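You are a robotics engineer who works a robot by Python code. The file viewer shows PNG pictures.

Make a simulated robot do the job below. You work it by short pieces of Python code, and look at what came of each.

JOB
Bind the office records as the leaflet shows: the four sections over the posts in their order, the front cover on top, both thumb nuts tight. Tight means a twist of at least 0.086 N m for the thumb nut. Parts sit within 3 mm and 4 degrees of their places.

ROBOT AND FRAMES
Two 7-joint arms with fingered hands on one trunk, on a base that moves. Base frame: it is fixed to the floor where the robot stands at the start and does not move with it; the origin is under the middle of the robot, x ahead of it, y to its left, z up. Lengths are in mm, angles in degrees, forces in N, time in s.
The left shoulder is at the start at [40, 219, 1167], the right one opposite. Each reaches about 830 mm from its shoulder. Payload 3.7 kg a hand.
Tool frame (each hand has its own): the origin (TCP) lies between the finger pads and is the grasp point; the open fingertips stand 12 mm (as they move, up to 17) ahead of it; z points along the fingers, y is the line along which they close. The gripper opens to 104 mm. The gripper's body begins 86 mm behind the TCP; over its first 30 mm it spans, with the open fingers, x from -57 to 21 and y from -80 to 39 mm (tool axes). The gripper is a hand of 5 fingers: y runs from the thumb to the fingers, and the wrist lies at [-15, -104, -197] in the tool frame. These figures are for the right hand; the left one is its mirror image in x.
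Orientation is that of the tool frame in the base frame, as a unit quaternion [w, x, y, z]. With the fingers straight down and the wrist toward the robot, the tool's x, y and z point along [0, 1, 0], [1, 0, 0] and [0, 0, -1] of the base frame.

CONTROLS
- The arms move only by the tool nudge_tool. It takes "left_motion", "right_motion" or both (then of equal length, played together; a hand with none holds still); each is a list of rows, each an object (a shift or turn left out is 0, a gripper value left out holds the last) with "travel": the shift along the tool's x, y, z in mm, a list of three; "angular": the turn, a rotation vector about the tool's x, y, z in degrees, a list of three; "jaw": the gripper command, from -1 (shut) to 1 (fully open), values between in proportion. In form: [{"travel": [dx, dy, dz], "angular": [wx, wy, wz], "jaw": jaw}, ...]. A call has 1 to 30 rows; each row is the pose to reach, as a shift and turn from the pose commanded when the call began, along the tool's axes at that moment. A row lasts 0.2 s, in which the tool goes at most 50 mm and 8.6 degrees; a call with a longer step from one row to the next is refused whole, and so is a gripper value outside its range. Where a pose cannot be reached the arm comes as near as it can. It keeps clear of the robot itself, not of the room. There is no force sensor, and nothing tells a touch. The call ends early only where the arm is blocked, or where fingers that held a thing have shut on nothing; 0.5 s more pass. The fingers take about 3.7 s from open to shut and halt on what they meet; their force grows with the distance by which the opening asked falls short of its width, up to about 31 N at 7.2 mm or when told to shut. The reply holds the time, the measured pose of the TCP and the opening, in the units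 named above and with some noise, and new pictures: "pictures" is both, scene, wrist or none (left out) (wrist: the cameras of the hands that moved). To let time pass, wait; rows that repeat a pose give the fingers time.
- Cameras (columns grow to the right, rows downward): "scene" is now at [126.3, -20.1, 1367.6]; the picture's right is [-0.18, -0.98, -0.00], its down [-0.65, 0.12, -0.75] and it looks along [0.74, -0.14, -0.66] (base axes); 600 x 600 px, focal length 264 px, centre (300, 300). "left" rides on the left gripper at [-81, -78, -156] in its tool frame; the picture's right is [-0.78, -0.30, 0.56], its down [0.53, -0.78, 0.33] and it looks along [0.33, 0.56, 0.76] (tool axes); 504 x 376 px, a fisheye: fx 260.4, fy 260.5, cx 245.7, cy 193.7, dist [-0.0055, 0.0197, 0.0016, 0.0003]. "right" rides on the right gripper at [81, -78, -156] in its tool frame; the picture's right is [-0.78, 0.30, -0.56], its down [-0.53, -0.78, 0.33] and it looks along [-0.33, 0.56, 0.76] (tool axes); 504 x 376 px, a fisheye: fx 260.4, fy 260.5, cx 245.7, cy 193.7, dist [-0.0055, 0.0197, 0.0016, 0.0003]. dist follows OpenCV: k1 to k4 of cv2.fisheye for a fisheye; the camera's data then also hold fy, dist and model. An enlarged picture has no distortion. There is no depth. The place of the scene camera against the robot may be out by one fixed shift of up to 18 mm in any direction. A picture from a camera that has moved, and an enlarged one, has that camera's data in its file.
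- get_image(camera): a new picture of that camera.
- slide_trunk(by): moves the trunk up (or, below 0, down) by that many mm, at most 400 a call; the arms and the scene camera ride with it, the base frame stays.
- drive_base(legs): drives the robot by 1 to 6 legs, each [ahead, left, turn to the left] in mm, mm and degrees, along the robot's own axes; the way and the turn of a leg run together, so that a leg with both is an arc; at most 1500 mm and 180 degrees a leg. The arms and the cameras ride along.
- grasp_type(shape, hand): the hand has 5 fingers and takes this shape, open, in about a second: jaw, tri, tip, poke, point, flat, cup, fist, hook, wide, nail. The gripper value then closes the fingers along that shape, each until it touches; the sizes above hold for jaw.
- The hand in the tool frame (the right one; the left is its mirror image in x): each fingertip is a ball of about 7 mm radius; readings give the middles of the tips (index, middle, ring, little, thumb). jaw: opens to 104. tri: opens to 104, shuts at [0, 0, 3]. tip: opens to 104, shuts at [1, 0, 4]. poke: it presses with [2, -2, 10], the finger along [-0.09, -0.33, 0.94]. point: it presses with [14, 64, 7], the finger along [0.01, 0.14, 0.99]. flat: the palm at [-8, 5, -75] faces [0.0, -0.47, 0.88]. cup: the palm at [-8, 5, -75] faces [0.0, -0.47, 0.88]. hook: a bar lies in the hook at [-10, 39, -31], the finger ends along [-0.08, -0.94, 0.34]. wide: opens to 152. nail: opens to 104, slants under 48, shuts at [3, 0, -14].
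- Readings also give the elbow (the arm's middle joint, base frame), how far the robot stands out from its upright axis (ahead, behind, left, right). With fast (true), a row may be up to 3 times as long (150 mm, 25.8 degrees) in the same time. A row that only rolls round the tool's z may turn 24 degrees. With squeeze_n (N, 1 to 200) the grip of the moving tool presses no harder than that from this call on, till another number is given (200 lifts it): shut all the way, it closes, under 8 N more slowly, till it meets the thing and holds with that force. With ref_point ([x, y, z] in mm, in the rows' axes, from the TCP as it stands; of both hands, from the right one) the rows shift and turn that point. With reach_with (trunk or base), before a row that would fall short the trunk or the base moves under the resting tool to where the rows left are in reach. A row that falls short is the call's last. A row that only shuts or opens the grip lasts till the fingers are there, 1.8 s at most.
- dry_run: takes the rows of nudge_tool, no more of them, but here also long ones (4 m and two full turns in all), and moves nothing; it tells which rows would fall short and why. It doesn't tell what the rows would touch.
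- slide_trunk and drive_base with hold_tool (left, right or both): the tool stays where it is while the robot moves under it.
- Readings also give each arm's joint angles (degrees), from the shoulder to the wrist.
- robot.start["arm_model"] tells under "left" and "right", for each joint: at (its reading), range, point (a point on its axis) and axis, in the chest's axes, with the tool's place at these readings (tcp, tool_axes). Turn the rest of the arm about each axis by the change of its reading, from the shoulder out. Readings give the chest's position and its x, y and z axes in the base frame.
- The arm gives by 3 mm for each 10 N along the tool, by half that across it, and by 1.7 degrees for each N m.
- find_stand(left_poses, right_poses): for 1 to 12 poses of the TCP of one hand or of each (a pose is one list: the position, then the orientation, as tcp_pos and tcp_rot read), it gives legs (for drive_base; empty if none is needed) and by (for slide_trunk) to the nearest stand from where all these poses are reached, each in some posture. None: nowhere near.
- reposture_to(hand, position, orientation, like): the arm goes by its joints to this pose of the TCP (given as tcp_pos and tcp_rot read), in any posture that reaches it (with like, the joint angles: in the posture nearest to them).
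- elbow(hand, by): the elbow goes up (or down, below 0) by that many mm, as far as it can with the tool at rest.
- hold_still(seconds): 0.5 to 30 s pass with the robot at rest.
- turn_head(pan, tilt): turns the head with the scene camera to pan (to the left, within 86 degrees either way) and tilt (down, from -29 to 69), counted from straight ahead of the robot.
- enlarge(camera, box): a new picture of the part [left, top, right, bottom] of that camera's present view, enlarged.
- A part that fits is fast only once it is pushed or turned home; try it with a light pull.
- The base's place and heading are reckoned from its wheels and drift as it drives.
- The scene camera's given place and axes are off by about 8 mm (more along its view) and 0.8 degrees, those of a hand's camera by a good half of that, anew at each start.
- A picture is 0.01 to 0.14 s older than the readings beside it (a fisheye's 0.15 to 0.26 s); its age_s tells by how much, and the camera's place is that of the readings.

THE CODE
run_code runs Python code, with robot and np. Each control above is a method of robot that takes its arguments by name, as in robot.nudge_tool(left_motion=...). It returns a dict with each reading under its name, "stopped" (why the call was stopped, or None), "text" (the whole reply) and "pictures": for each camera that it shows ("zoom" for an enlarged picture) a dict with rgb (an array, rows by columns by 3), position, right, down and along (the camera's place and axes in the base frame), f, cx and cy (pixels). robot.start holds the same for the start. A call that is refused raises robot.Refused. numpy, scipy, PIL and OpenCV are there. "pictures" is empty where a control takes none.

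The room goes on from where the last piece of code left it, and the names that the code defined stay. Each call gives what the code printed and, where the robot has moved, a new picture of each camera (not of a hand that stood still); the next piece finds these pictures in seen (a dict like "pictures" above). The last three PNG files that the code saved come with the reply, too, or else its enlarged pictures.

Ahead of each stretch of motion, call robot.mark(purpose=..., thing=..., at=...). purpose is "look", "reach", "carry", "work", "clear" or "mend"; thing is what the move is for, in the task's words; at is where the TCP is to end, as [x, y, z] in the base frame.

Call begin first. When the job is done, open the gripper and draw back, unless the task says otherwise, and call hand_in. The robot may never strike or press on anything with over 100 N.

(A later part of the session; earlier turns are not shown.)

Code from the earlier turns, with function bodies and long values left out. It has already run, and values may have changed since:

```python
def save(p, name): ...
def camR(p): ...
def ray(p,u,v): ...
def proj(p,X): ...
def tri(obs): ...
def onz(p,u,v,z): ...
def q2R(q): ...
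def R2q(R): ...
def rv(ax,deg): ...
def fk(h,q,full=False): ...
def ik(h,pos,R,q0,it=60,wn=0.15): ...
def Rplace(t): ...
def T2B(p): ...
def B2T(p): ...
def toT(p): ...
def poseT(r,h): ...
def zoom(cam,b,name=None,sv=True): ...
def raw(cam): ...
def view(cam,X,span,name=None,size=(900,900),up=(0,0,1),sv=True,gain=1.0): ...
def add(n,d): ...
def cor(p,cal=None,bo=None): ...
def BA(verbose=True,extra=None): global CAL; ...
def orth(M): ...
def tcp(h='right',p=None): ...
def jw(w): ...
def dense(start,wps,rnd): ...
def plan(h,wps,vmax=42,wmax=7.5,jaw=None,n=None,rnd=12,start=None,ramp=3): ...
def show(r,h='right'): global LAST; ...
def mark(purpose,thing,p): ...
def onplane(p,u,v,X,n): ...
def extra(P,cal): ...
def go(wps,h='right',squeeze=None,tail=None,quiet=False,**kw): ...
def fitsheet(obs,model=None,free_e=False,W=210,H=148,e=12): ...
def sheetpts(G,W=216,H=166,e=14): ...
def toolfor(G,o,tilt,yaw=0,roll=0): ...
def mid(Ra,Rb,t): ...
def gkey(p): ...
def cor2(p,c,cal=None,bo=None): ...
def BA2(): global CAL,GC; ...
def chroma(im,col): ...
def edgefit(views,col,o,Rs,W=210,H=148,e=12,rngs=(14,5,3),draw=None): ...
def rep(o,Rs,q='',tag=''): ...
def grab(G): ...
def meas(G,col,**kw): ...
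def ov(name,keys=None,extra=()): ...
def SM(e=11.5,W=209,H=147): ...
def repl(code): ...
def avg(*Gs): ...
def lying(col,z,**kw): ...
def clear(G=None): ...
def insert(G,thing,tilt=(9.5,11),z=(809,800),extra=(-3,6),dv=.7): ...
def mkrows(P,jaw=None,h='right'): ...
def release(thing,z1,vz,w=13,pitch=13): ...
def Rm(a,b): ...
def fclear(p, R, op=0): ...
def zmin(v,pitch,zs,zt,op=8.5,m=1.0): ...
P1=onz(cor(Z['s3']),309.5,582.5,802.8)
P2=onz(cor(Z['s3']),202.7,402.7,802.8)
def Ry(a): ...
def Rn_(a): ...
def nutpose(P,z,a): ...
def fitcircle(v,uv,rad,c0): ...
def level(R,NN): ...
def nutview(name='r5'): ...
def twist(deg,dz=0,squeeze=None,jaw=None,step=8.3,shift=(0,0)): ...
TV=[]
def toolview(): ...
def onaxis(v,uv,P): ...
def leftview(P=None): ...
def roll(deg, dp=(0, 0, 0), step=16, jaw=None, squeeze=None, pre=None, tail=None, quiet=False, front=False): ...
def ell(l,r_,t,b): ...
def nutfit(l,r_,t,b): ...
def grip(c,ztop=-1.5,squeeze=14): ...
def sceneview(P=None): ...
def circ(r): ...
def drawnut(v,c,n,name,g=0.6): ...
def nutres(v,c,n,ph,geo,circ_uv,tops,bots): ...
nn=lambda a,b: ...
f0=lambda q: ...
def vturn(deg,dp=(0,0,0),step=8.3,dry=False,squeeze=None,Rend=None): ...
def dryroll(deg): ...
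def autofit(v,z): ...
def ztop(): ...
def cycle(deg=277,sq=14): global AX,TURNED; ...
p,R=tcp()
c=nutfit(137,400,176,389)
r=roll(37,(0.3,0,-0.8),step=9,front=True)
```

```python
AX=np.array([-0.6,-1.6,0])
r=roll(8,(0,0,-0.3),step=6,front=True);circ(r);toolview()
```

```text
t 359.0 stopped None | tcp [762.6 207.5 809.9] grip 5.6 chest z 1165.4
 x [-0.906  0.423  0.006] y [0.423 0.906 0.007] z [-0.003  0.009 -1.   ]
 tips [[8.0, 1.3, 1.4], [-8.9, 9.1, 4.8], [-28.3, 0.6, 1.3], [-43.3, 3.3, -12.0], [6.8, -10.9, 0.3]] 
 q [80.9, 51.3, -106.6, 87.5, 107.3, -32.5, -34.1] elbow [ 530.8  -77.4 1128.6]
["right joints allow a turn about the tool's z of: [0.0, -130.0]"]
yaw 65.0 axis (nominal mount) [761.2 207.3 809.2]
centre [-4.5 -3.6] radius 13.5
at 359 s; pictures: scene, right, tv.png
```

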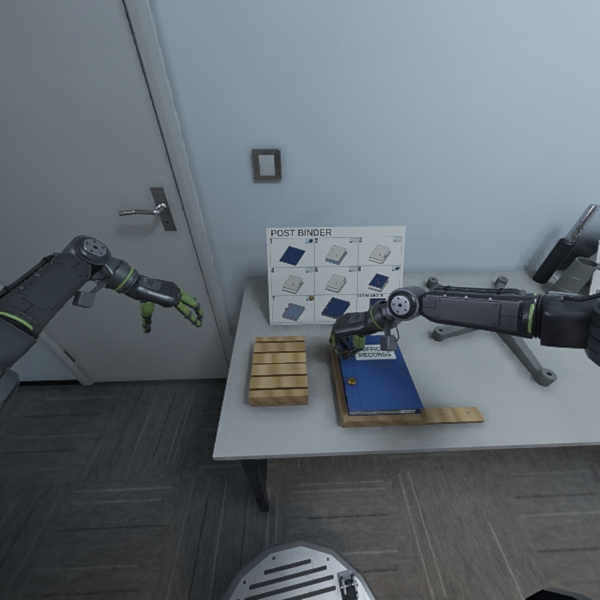

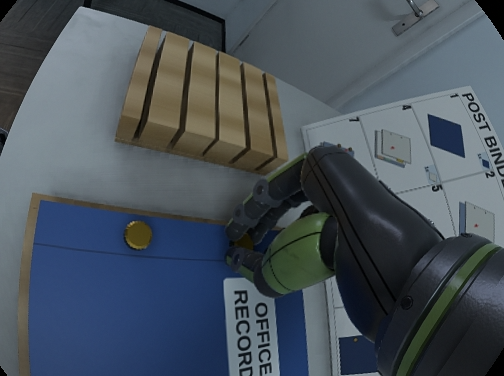

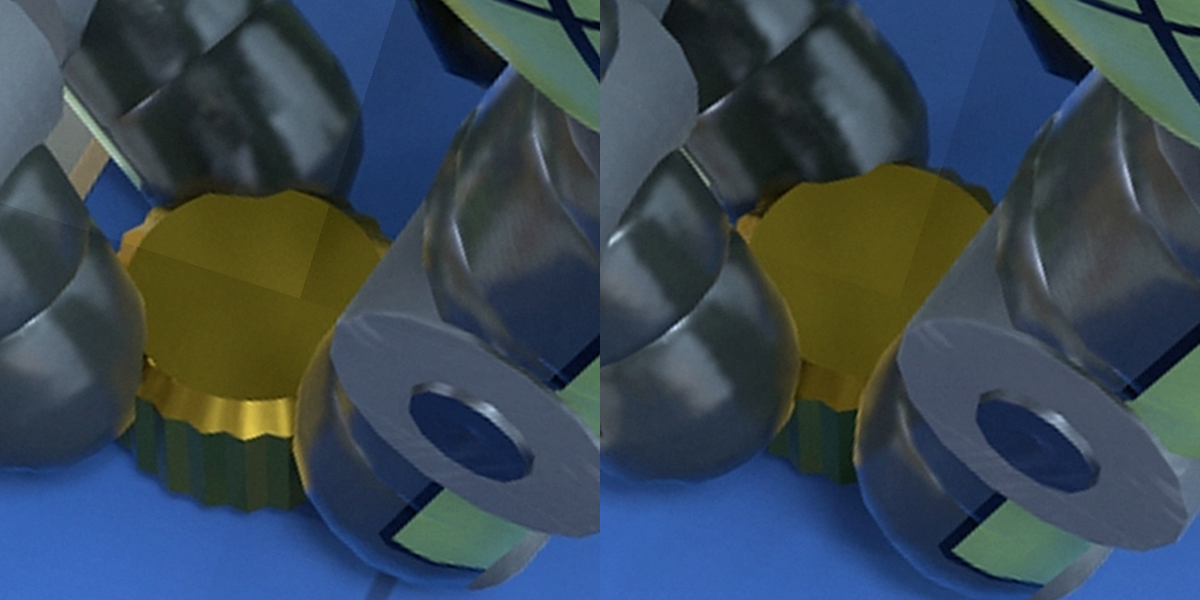

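```python
AX=np.array([-1.0,-1.5,0])
r=roll(35,(0,0,0.8),front=True,pre=[jw(30)],step=12)
r=robot.hold_still(seconds=0.5);show(r)
toolview();c=autofit(TV[-1],808.9);p,R=tcp();print(c,R.T@(c-p))
v=view('left',(P1+P2)/2+[0,0,3],130,'lb',gain=1.6,size=(1300,500))
```

```text
t 361.5 stopped None | tcp [764.8 201.5 809.7] grip 28.7 chest z 1167.9
 x [-0.496  0.868  0.004] y [ 0.868  0.496 -0.003] z [-0.004  0.002 -1.   ]
 tips [[5.5, 21.3, 5.1], [-11.1, 22.3, 3.4], [-27.3, 22.7, 0.5], [-41.4, 23.2, -12.6], [-0.1, -23.2, 2.5]] 
 q [79.6, 52.8, -106.4, 100.3, 50.0, -37.1, 47.4] elbow [ 523.4  -84.8 1125.4]
["right joints allow a turn about the tool's z of: [160.0, -10.0]"]
yaw 29.7 axis (nominal mount) [763.9 201.9 809. ]
t 362.0 stopped None | tcp [764.5 201.3 809.3] grip 28.7 chest z 1167.9
 x [-0.497  0.867  0.003] y [ 0.867  0.497 -0.004] z [-0.005  0.001 -1.   ]
 tips [[5.5, 21.3, 5.1], [-11.1, 22.3, 3.4], [-27.3, 22.7, 0.5], [-41.4, 23.2, -12.6], [-0.1, -23.2, 2.5]] 
 q [79.6, 52.8, -106.4, 100.3, 50.2, -37.1, 47.2] elbow [ 523.4  -84.8 1125.4]
box 119 182 318 297 centre 278.0 294
[762.5 199.5 808.9] [-0.5 -2.7  0.4]
at 362 s; pictures: scene, right, tv.png, lb.png
```

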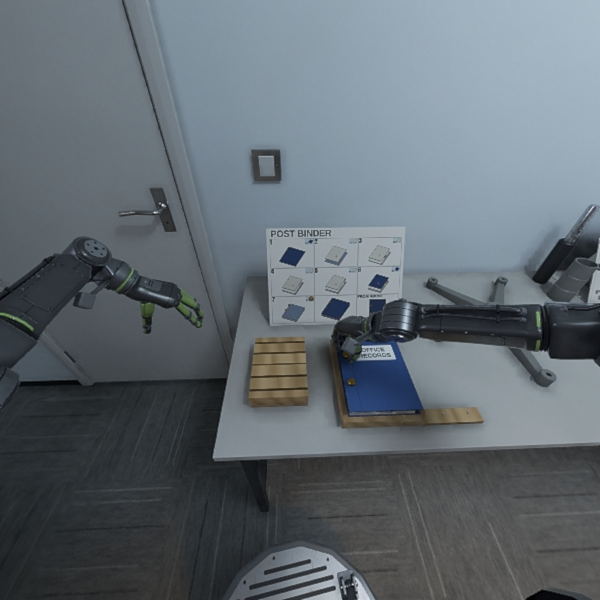

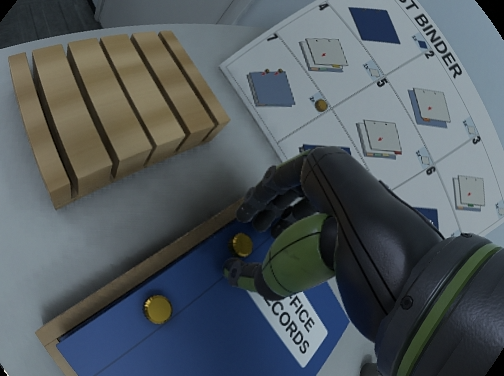

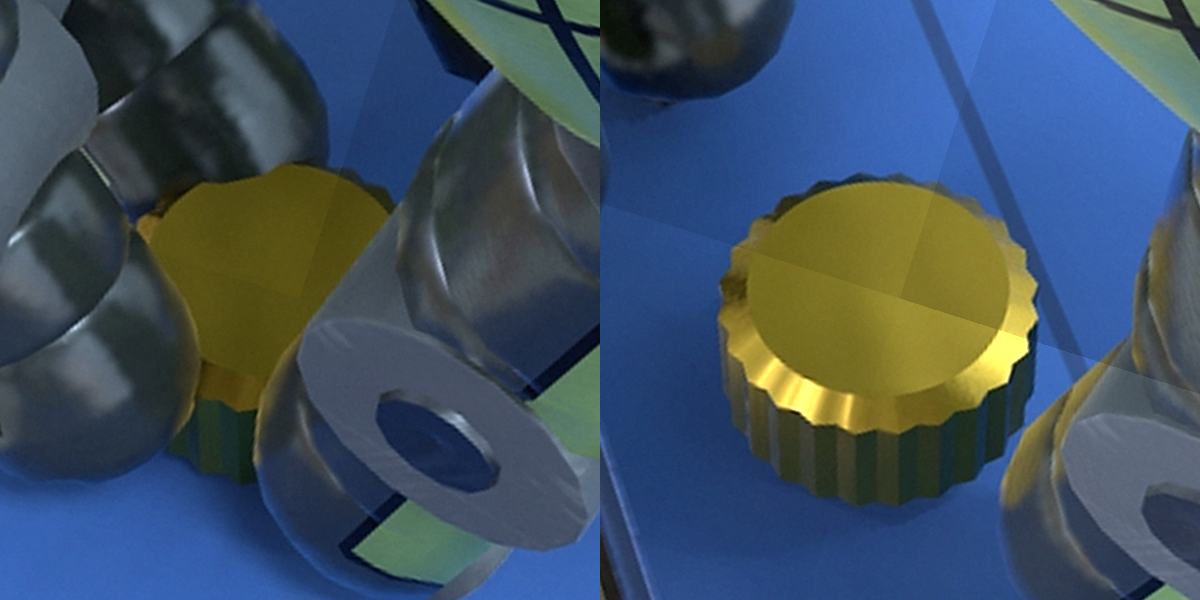

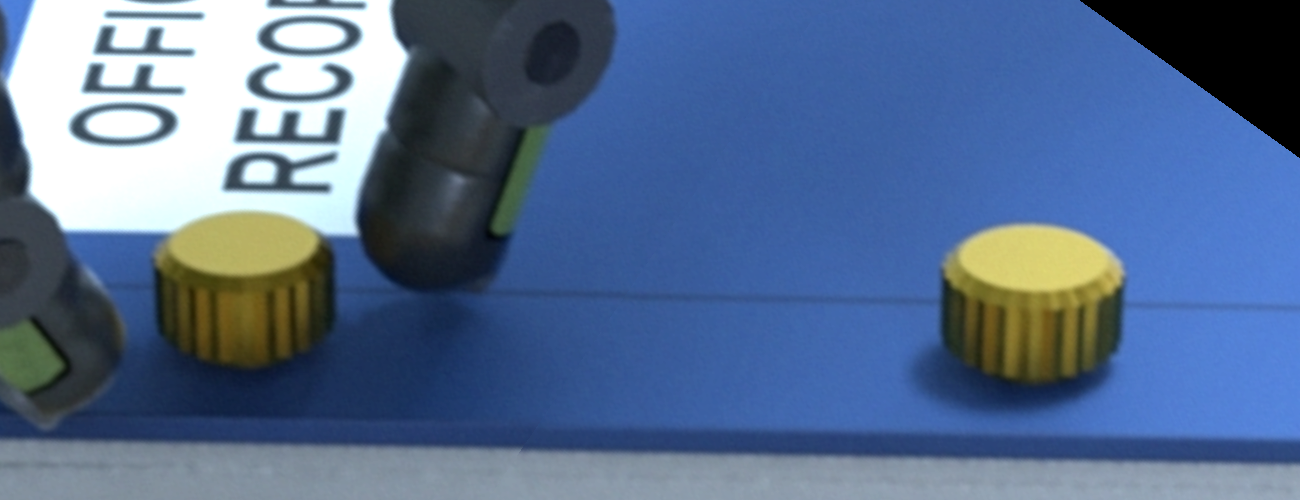

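```python
c=nutfit(148,410,182,395)
NG=np.array([0.2,-1.6,0])
r=grip(c,807.4-c[2],23);a=circ(r);toolview()
```

```text
[762.5 199.5 809.6] [-0.6 -2.7 -0.3] tilt [ 0.4 -0.3] 0.0
t 364.1 stopped None | tcp [762.5 199.9 807.7] grip 5.9 chest z 1168.9
 x [-0.499  0.867  0.003] y [ 0.867  0.499 -0.005] z [-0.006 -0.    -1.   ]
 tips [[11.1, 2.0, 1.8], [-12.2, 9.0, 3.9], [-28.4, 3.2, 1.2], [-42.1, 4.8, -12.1], [-1.6, -13.3, 1.4]] 
 q [79.3, 53.0, -106.4, 100.5, 49.9, -36.9, 47.3] elbow [ 518.8  -85.1 1127. ]
["right joints allow a turn about the tool's z of: [160.0, -10.0]"]
centre [-2.2  0.1] radius 13.4
at 364 s; pictures: scene, right, tv.png
```

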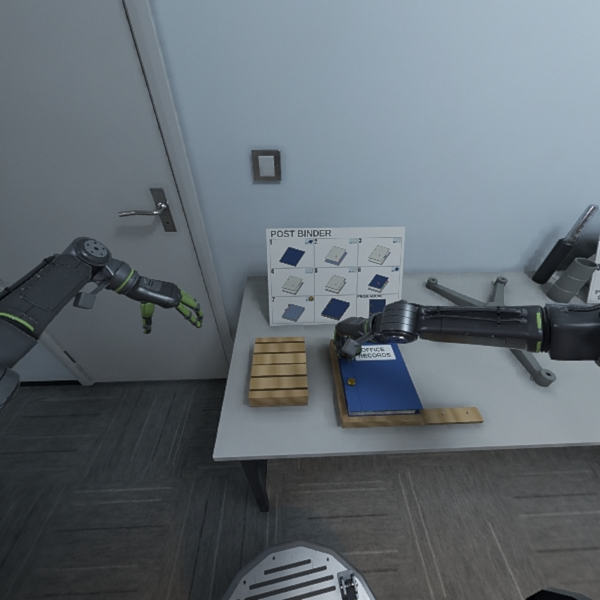

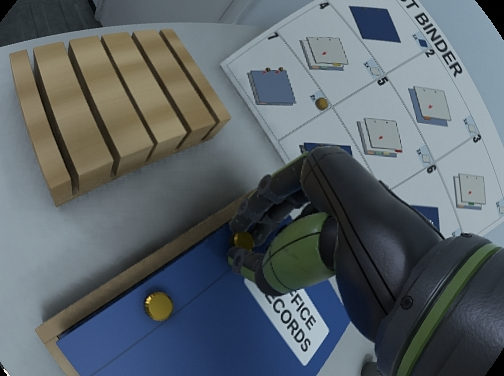

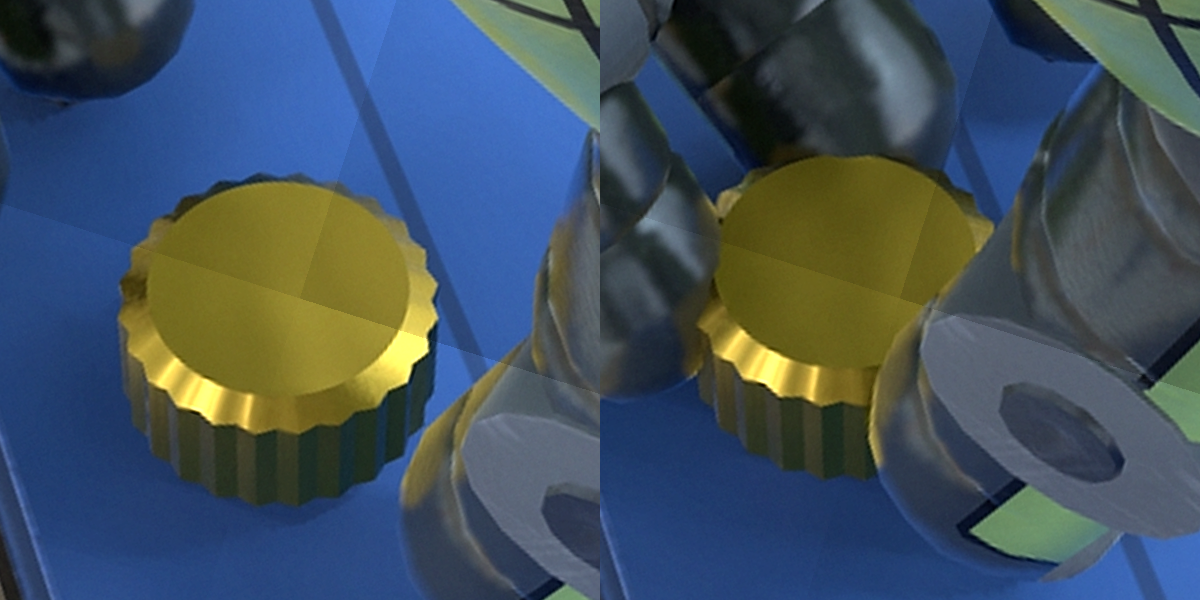

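```python
AX=np.array([-1.2,-0.6,0])
r=roll(11,(0.5,-0.9,0),step=6,front=True);circ(r);toolview()
```

```text
t 365.4 stopped None | tcp [762.3 204.6 809.1] grip 2.2 chest z 1169.5
 x [-0.325  0.946  0.005] y [ 0.946  0.325 -0.002] z [-0.004  0.004 -1.   ]
 tips [[6.3, 4.6, 3.8], [-10.8, 9.4, 5.4], [-27.8, -0.5, 1.7], [-41.9, 2.2, -11.7], [8.6, -3.2, -0.2]] 
 q [76.3, 51.9, -102.3, 102.8, 41.2, -46.3, 62.7] elbow [ 525.5  -77.6 1115. ]
["right joints allow a turn about the tool's z of: [150.0, -20.0]"]
yaw 19.0 axis (nominal mount) [762.4 205.3 808.4]
centre [-5.1 -3. ] radius 13.7
at 365 s; pictures: scene, right, tv.png
```

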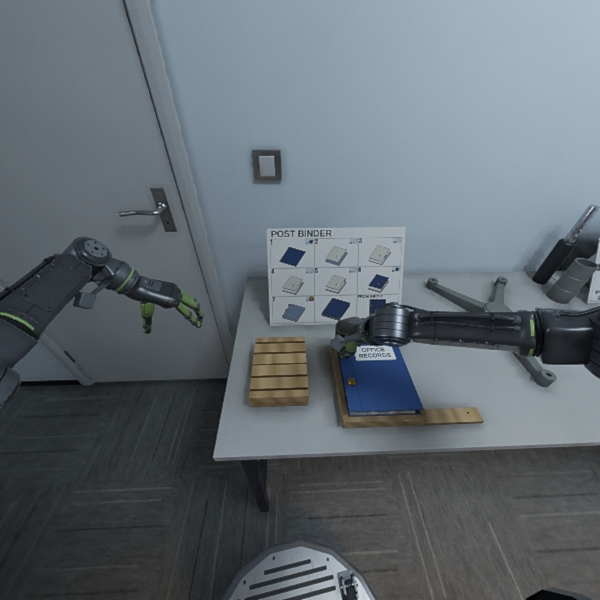

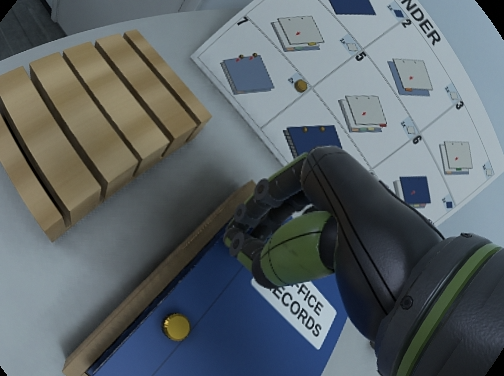

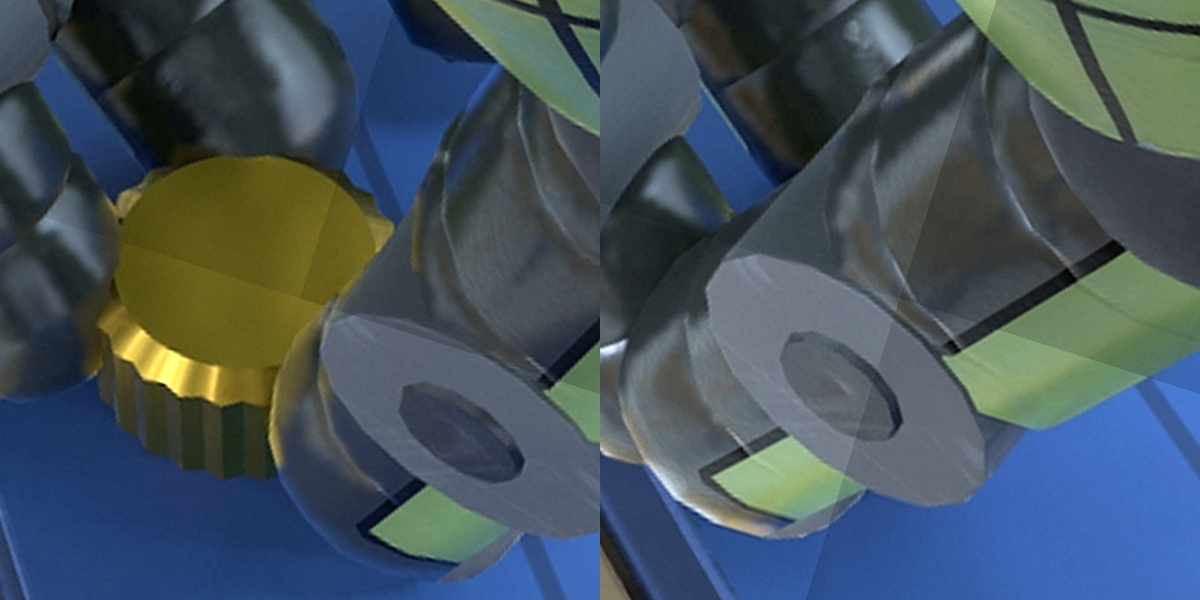

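```python
AX=np.array([-1.0,-1.5,0])
r=robot.nudge_tool(right_motion=[{'jaw':jw(28)}]);show(r)
r=robot.hold_still(seconds=0.5);show(r)
toolview();c=autofit(TV[-1],809.2);p,R=tcp();print(c,R.T@(c-p))
```

```text
t 366.7 stopped None | tcp [763.5 198.1 807.7] grip 32.2 chest z 1169.5
 x [-0.319  0.948 -0.001] y [ 0.948  0.319 -0.004] z [-0.003 -0.002 -1.   ]
 tips [[5.5, 20.7, 3.8], [-11.2, 21.2, 4.4], [-27.3, 22.1, 0.5], [-42.7, 24.2, -11.1], [-3.5, -29.7, 3.4]] 
 q [76.2, 52.0, -102.4, 102.5, 41.2, -46.3, 62.6] elbow [ 522.4  -77.8 1113.4]
["right joints allow a turn about the tool's z of: [150.0, -20.0]"]
t 367.2 stopped None | tcp [762.8 198.  807.4] grip 26.9 chest z 1169.5
 x [-0.319  0.948 -0.001] y [ 0.948  0.319 -0.006] z [-0.005 -0.003 -1.   ]
 tips [[5.4, 17.0, 3.0], [-11.0, 19.1, 3.2], [-27.3, 22.1, 0.5], [-42.7, 24.2, -11.1], [0.4, -16.7, 1.6]] 
 q [76.1, 52.0, -102.5, 102.6, 41.1, -46.3, 62.7] elbow [ 525.9  -80.5 1114.2]
box 89 169 361 311 centre 269.5 281
Traceback (most recent call last):
  File "code167", line 5, in <module>
    toolview();c=autofit(TV[-1],809.2);p,R=tcp();print(c,R.T@(c-p))
                 ~~~~~~~^^^^^^^^^^^^^^
  File "code146", line 7, in autofit
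    assert 295<w<335
           ^^^^^^^^^
AssertionError
at 367 s; pictures: scene, right, tv.png
```

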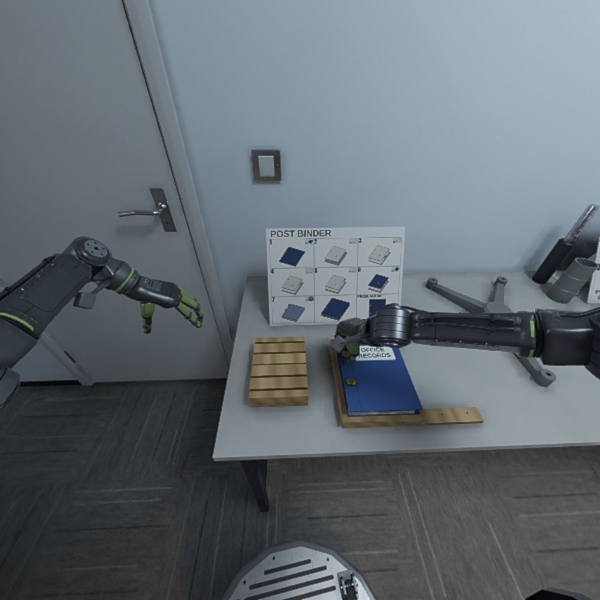

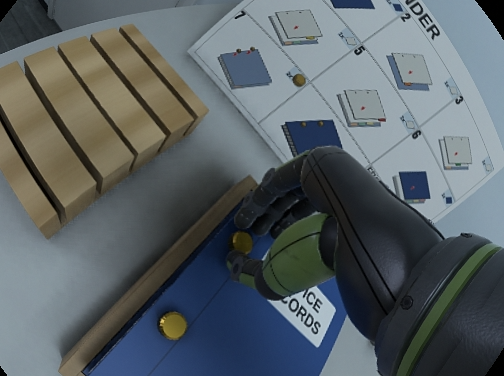

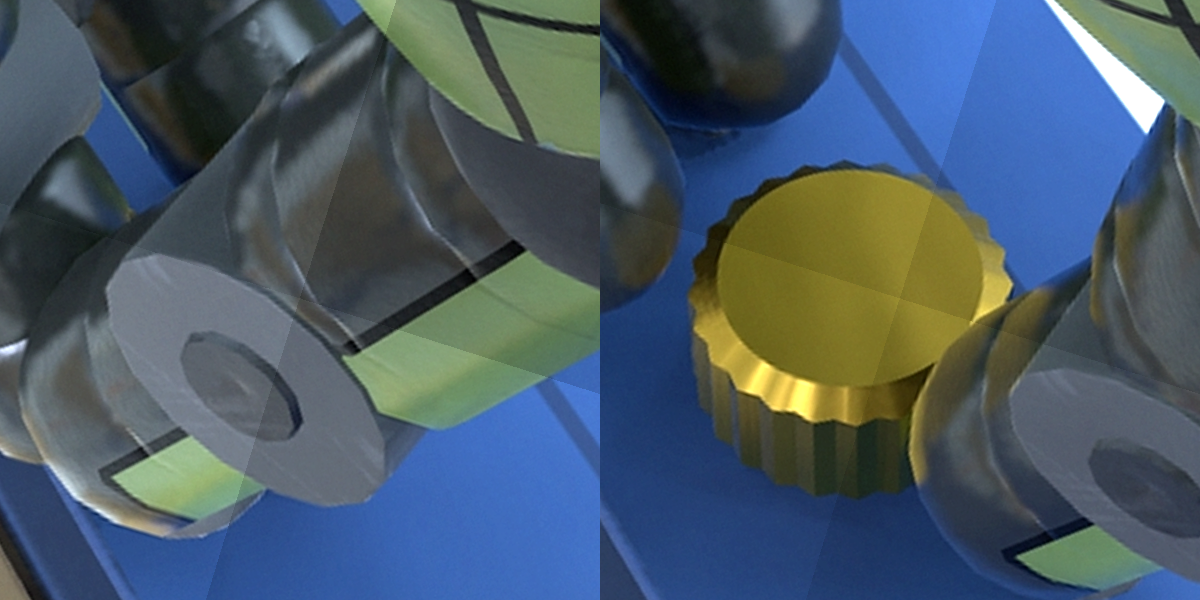

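```python
c=nutfit(118,383,170,386)
r=robot.nudge_tool(right_motion=[{'jaw':-1}],squeeze_n=16);show(r);a=circ(r);toolview()
```

```text
[760.5 198.4 809.9] [ 1.1 -2.1 -2.5] tilt [-0.2 -0.3] 0.0
t 369.0 stopped None | tcp [764.4 199.4 809.1] grip 6.0 chest z 1169.5
 x [-0.318  0.948 -0.002] y [ 0.948  0.318 -0.003] z [-0.002 -0.002 -1.   ]
 tips [[7.7, 9.3, 5.4], [-11.8, 7.4, 4.0], [-27.2, 1.2, 0.0], [-43.3, 3.4, -11.8], [0.4, -16.3, 2.7]] 
 q [76.1, 52.0, -102.4, 102.6, 40.9, -46.3, 62.9] elbow [ 521.6  -79.7 1113.6]
["right joints allow a turn about the tool's z of: [150.0, -20.0]"]
centre [-1. -2.] radius 14.3
at 369 s; pictures: scene, right, tv.png
```

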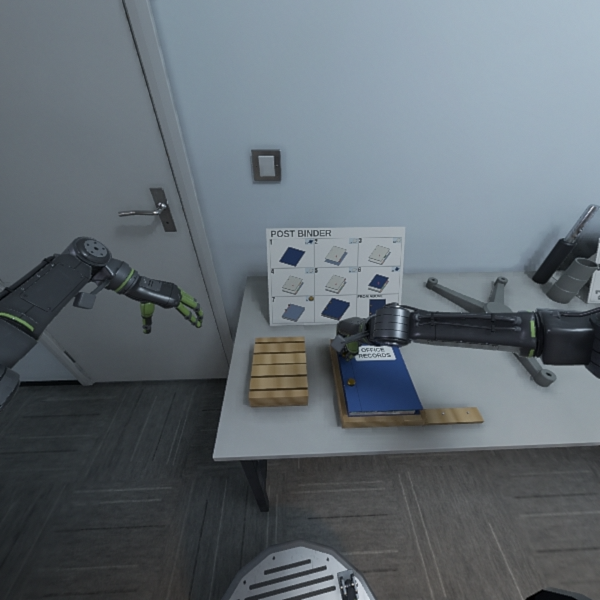

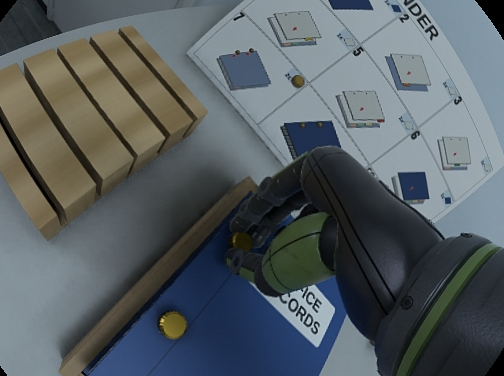

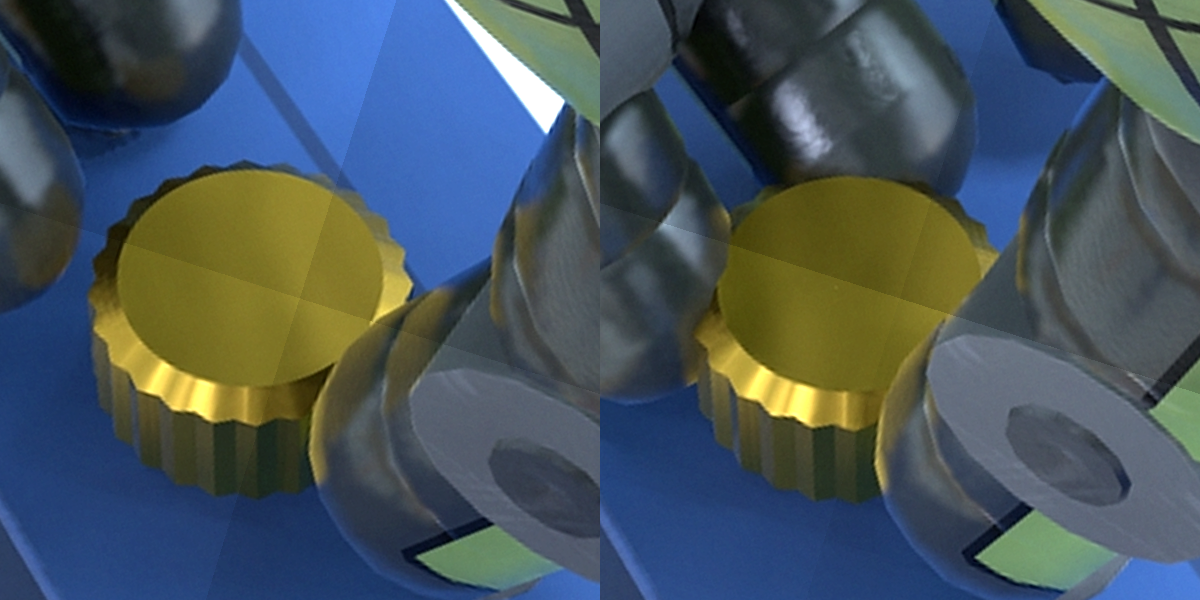

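```python
AX=np.array([-0.6,-1.8,0])
r=roll(22,(0.3,-0.8,-0.6),step=7,front=True);circ(r);toolview()
```

```text
t 370.5 stopped None | tcp [763.8 199.7 808. ] grip 5.6 chest z 1166.5
 x [0.05  0.999 0.001] y [ 0.999 -0.05   0.002] z [ 0.002  0.    -1.   ]
 tips [[6.0, 9.2, 4.1], [-11.4, 7.8, 3.5], [-27.2, 1.2, 0.0], [-43.3, 3.4, -11.8], [-2.1, -16.0, 2.4]] 
 q [73.9, 47.7, -99.5, 104.5, 34.2, -64.4, 86.1] elbow [ 537.2  -63.6 1100.6]
["right joints allow a turn about the tool's z of: [130.0, -40.0]"]
yaw -2.8 axis (nominal mount) [763.  200.9 807.3]
centre [-1.8 -2.2] radius 13.8
at 370 s; pictures: scene, right, tv.png
```

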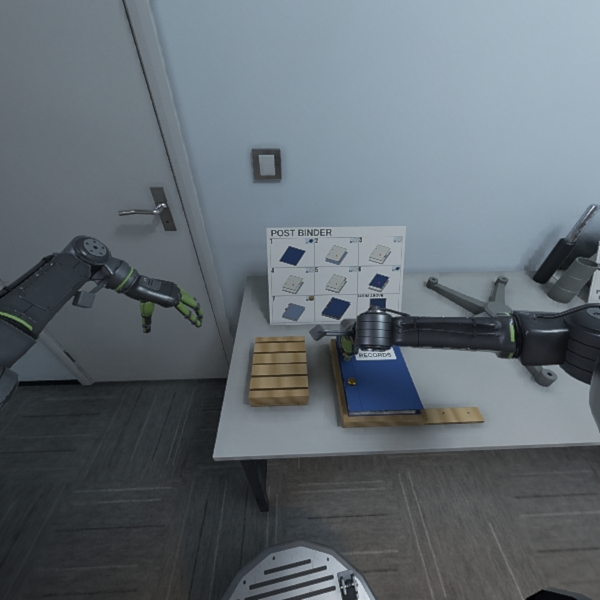

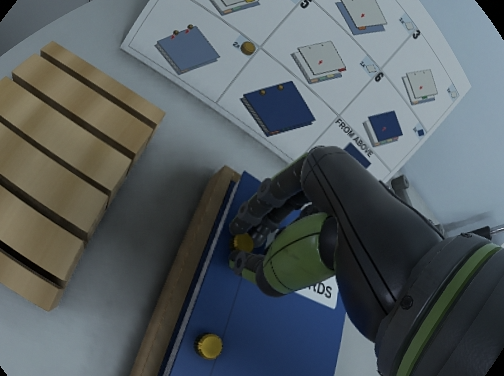

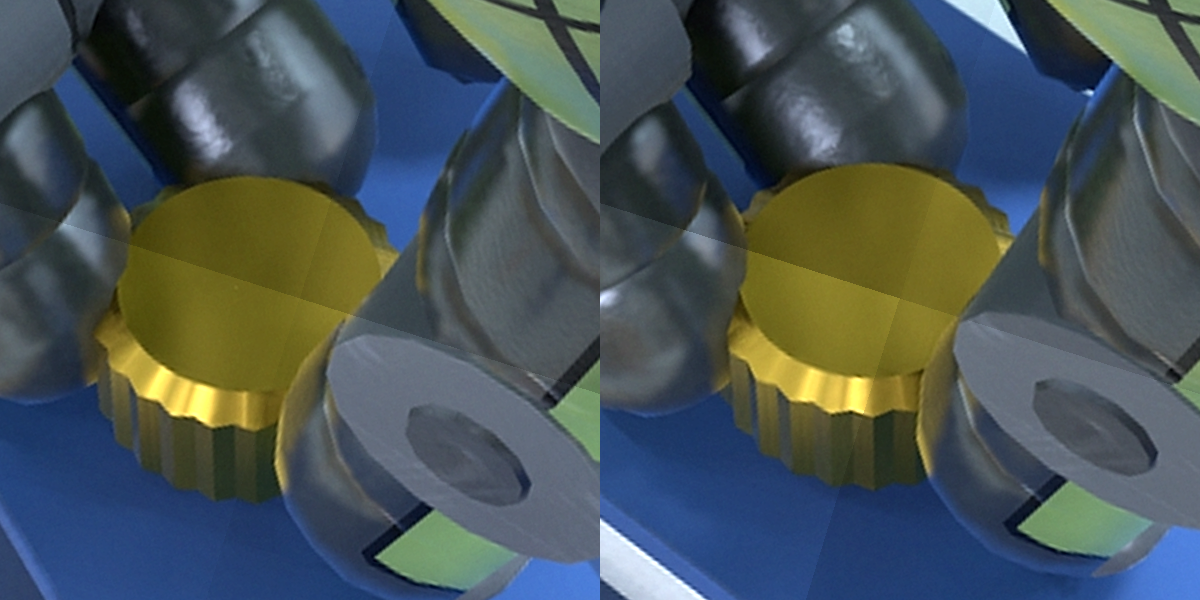

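```python
r=roll(13,(0,-0.7,-0.2),step=6,front=True,squeeze=22);circ(r);toolview()
```

```text
t 371.9 stopped None | tcp [761.2 199.7 807.6] grip 2.1 chest z 1167.1
 x [0.277 0.961 0.001] y [ 0.961 -0.277 -0.006] z [-0.005  0.003 -1.   ]
 tips [[10.9, 7.2, 5.2], [-11.8, 4.6, 3.7], [-27.2, 1.2, 0.0], [-42.7, 3.2, -11.7], [-0.1, -12.7, 2.0]] 
 q [73.2, 44.1, -98.4, 103.2, 34.8, -74.6, 97.5] elbow [ 544.9  -44.1 1096.5]
["right joints allow a turn about the tool's z of: [120.0, -60.0]"]
yaw -16.1 axis (nominal mount) [760.7 201.1 806.9]
centre [0.2 0.1] radius 12.8
at 372 s; pictures: scene, right, tv.png
```

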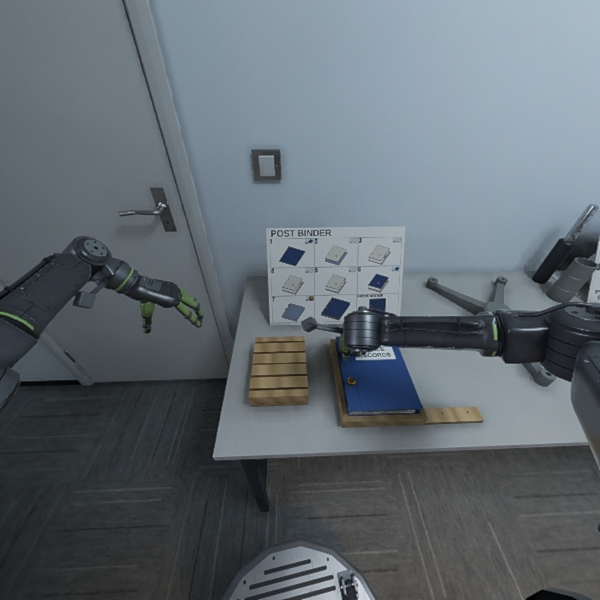

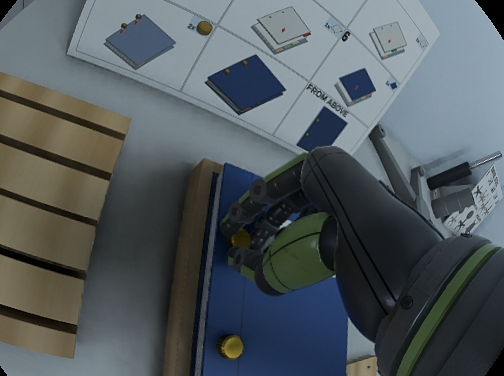

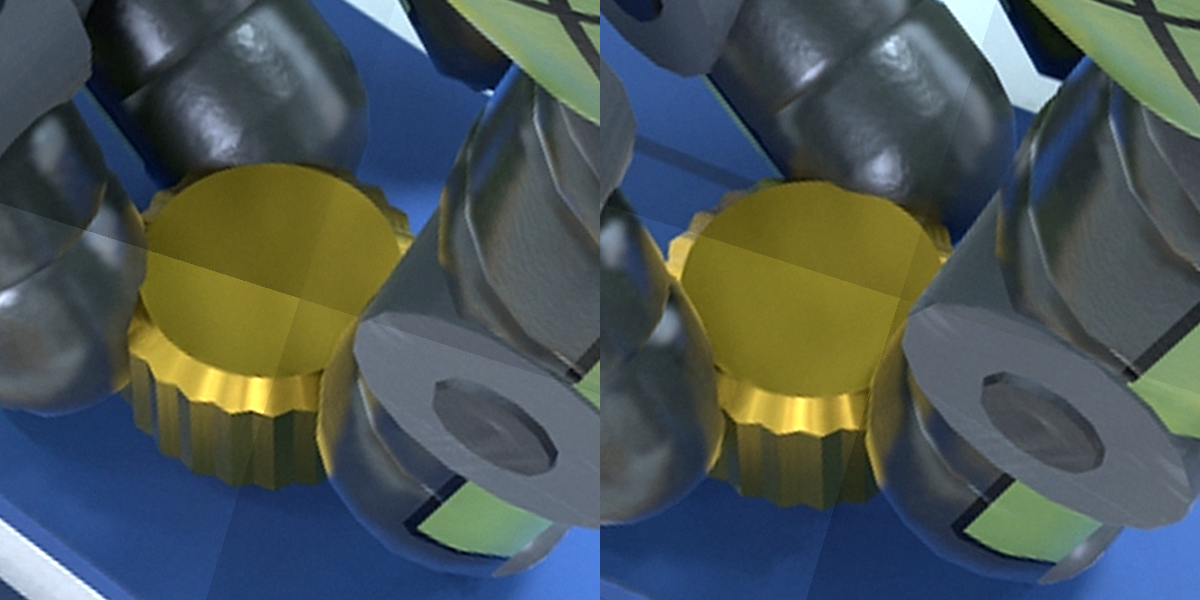

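```python
AX=np.array([0.2,-0.8,0])
r=roll(20,(0,0,0),step=7,front=True,squeeze=20);circ(r);toolview()
```

```text
t 373.1 stopped None | tcp [761.8 200.6 807.3] grip 3.9 chest z 1167.7
 x [0.587 0.809 0.   ] y [ 0.809 -0.587 -0.003] z [-0.002  0.002 -1.   ]
 tips [[8.6, 6.7, 4.5], [-10.9, 8.2, 3.9], [-27.2, 1.2, 0.0], [-42.7, 3.2, -11.7], [-4.1, -13.5, 1.1]] 
 q [71.0, 37.9, -94.5, 98.6, 37.1, -89.0, 111.9] elbow [ 558.5  -15.4 1079.9]
["right joints allow a turn about the tool's z of: [100.0, -80.0]"]
yaw -36.0 axis (nominal mount) [763.1 202.2 806.6]
centre [-1.8 -0.9] radius 12.8
at 373 s; pictures: scene, right, tv.png
```

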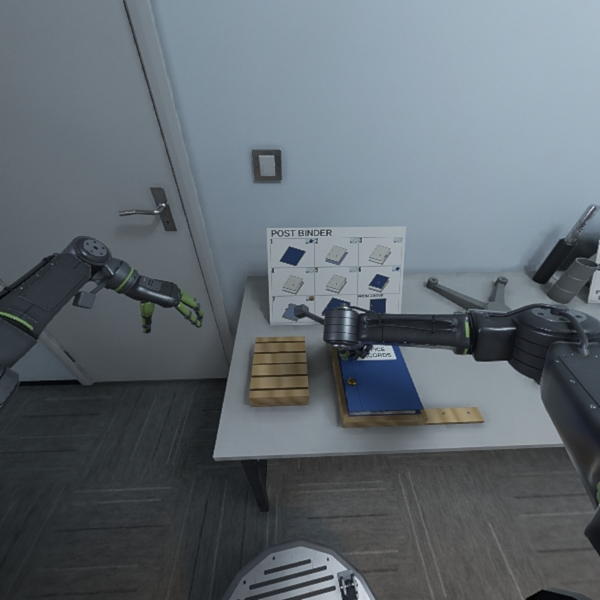

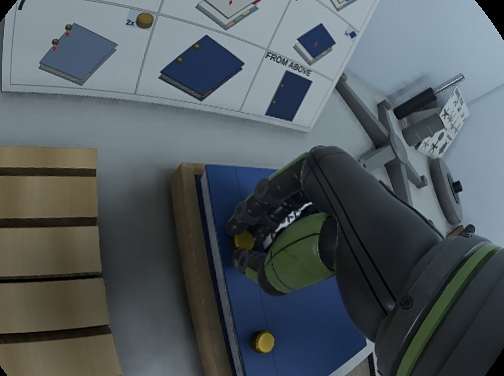

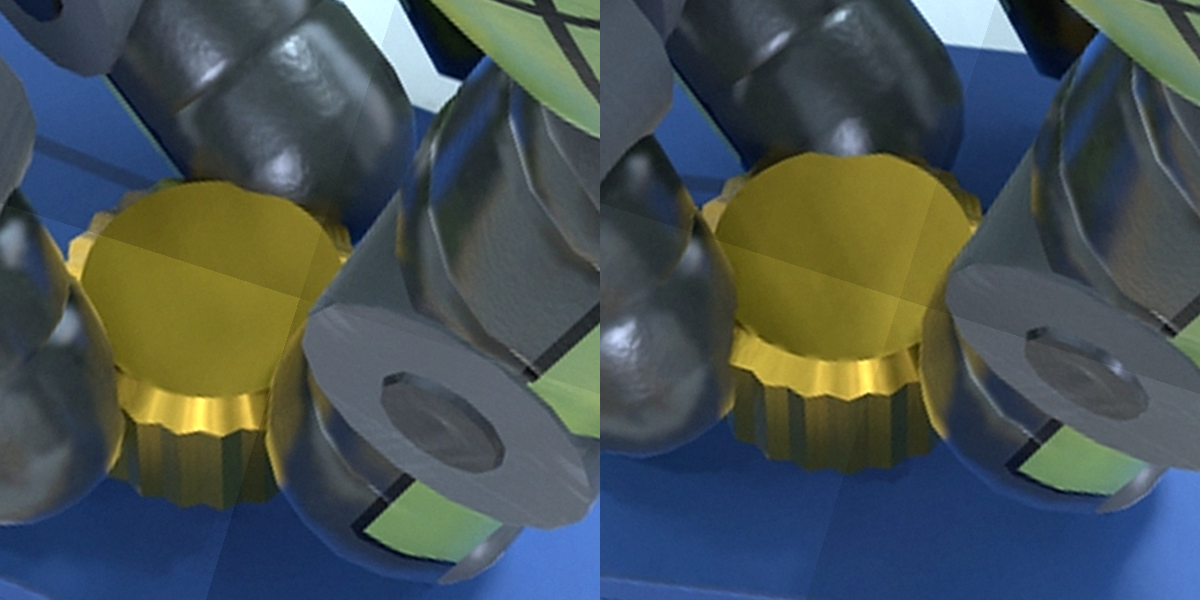

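```python
AX=np.array([-0.8,-0.9,0])
r=roll(11,(-0.3,-0.4,0),step=6,front=True);circ(r);toolview()
```

```text
t 374.3 stopped None | tcp [762.3 199.5 807.7] grip 4.1 chest z 1167.9
 x [0.732 0.681 0.001] y [ 0.681 -0.732 -0.004] z [-0.001  0.004 -1.   ]
 tips [[8.7, 7.9, 4.7], [-11.1, 7.2, 4.3], [-27.2, 1.2, 0.0], [-42.7, 3.2, -11.7], [-2.6, -13.6, 2.2]] 
 q [70.7, 34.7, -93.2, 94.7, 40.2, -95.2, 119.8] elbow [ 565.9    1.5 1074.3]
["right joints allow a turn about the tool's z of: [80.0, -90.0]"]
yaw -47.1 axis (nominal mount) [763.  200.2 807. ]
centre [-0.9 -0.8] radius 12.9
at 374 s; pictures: scene, right, tv.png
```

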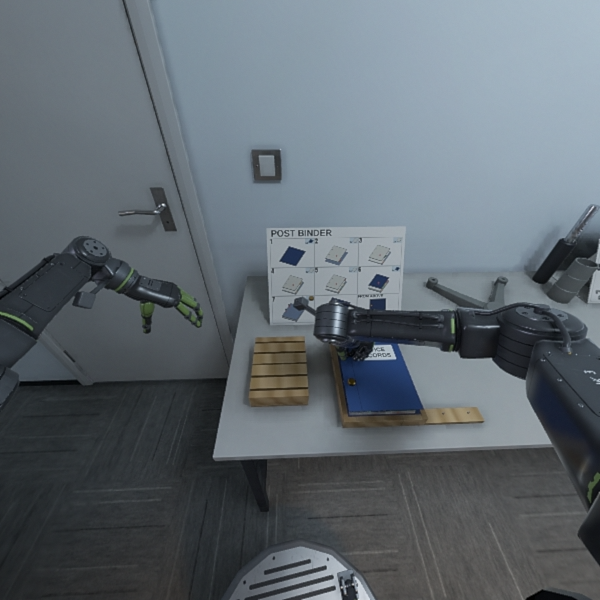

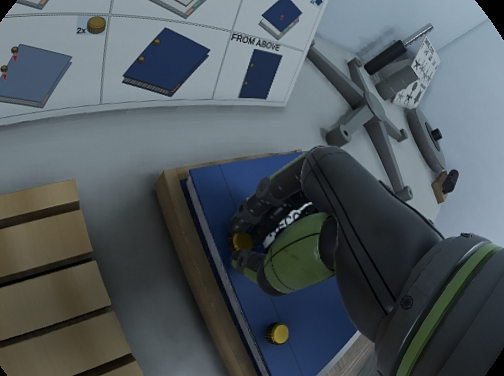

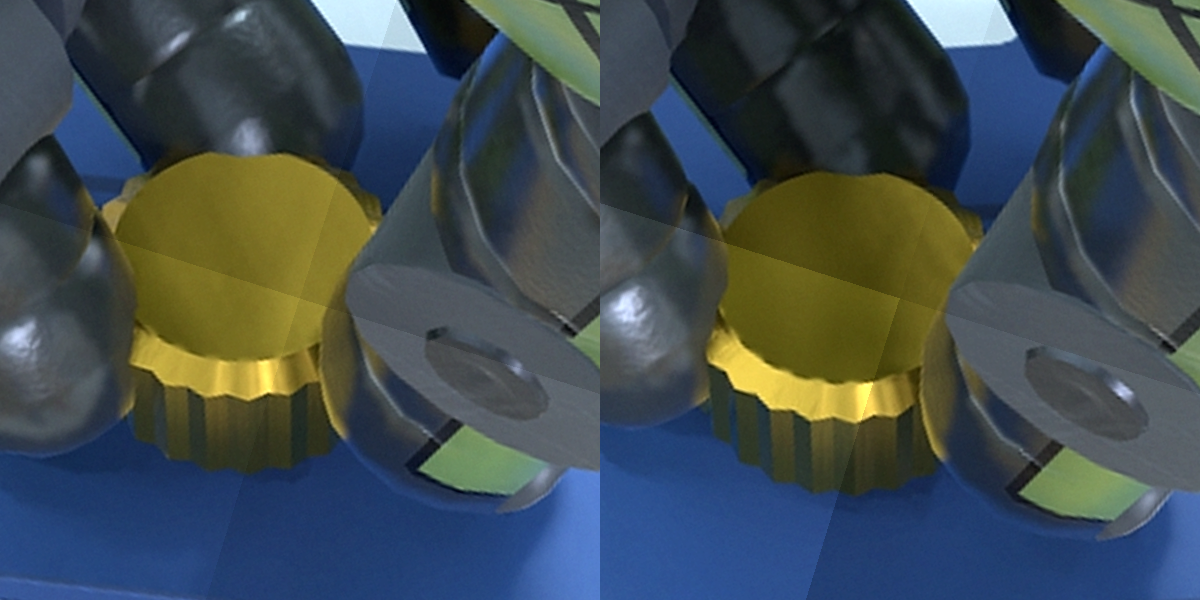

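```python
p,R=tcp()
v=view('right',p+R@[0,-1,2],22,'r6',gain=2.0,size=(900,900),up=-R[:,2])
v=view('right',[682.5,200,806],26,'r7',gain=1.6,size=(800,800))
v=view('left',(P1+P2)/2+[0,0,0],150,'lb',gain=1.6,size=(1300,600))
```

```text
at 374 s; pictures: r6.png, r7.png, lb.png
```

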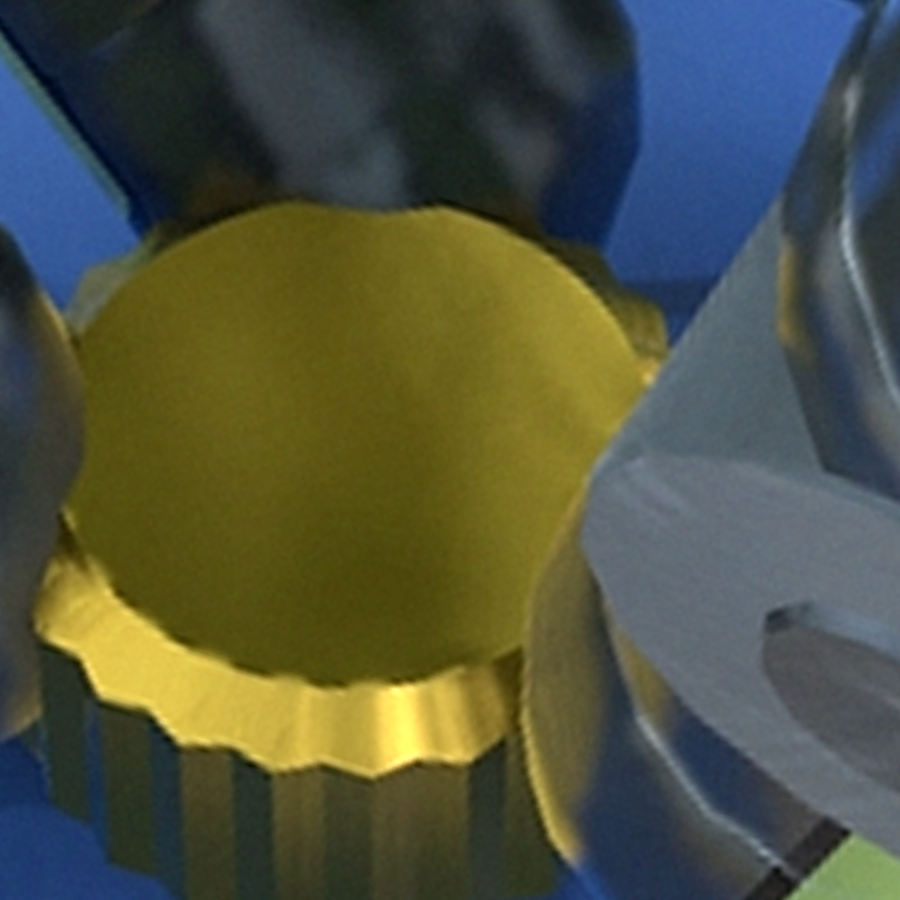

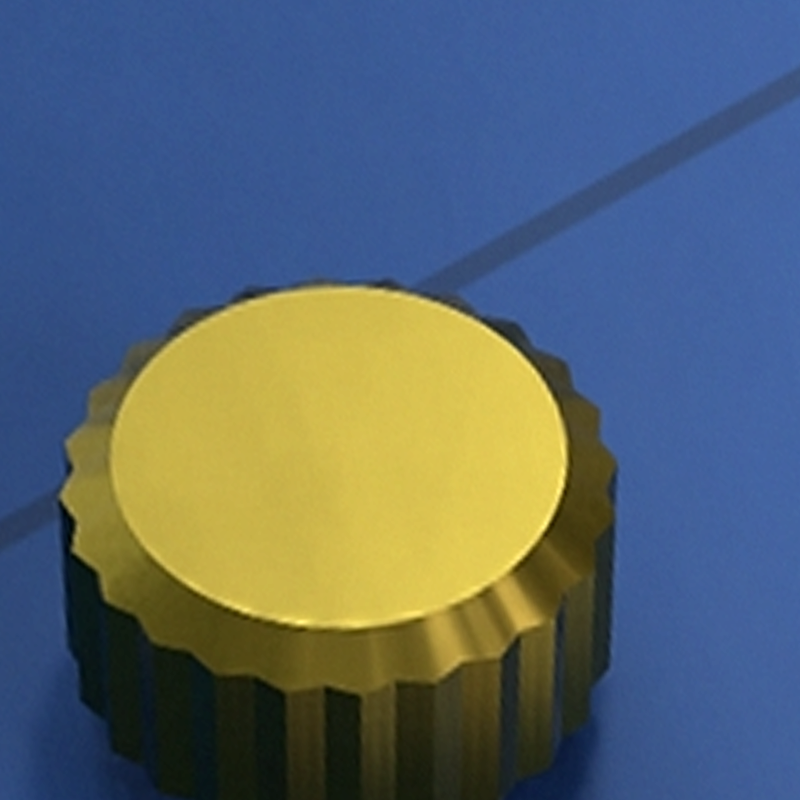

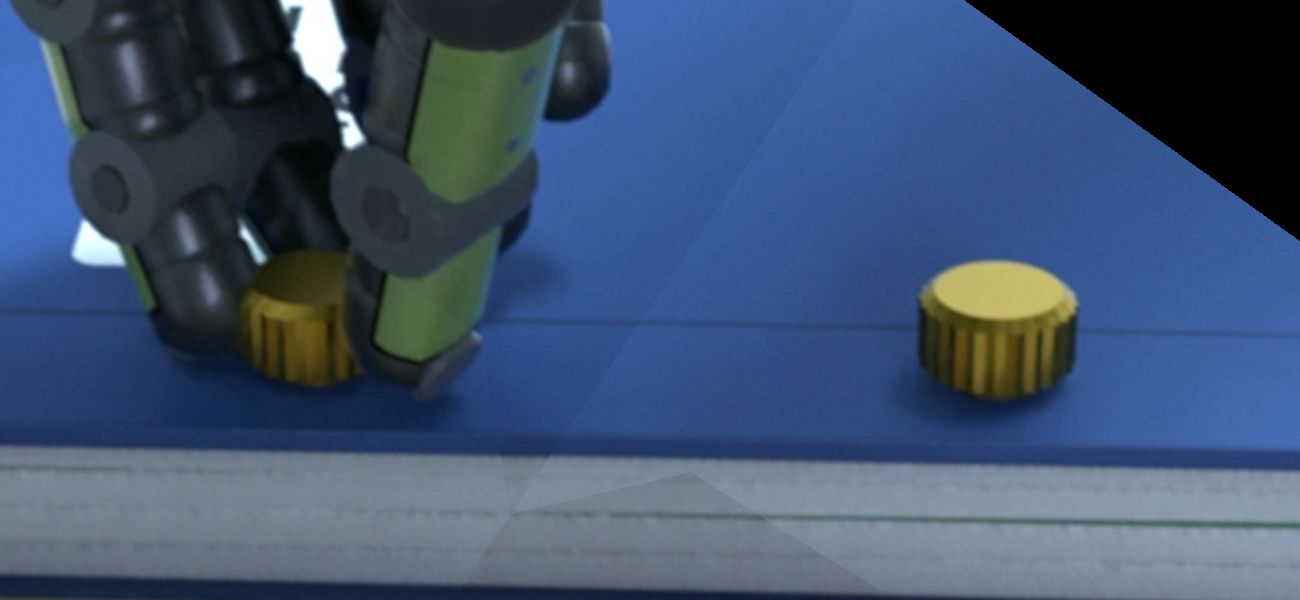

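```python
def fang(r):
    c=circ(r);t=np.array(r['right_fingertips'])[[0,1,4],:2]-c[:2];print('finger angles',np.degrees(np.arctan2(t[:,1],t[:,0])))
r=roll(12,(0,0,0),step=6,front=True);fang(r);toolview()
```

```text
t 375.8 stopped None | tcp [766.9 193.9 808.6] grip 0.6 chest z 1167.3
 x [ 0.863  0.505 -0.002] y [ 0.505 -0.863  0.003] z [-0.    -0.003 -1.   ]
 tips [[2.4, 3.3, 3.9], [-10.2, 3.3, 3.3], [-26.6, -0.9, 0.1], [-42.8, 2.1, -11.6], [11.3, 1.2, -2.0]] 
 q [69.4, 31.2, -90.2, 89.0, 42.6, -101.6, 127.0] elbow [ 569.1   18.  1068.1]
["right joints allow a turn about the tool's z of: [70.0, -100.0]"]
yaw -59.7 axis (nominal mount) [767.8 194.4 807.9]
centre [ -3.9 -43.3] radius 47.0
finger angles [82.3 97.7 71.1]
at 376 s; pictures: scene, right, tv.png
```

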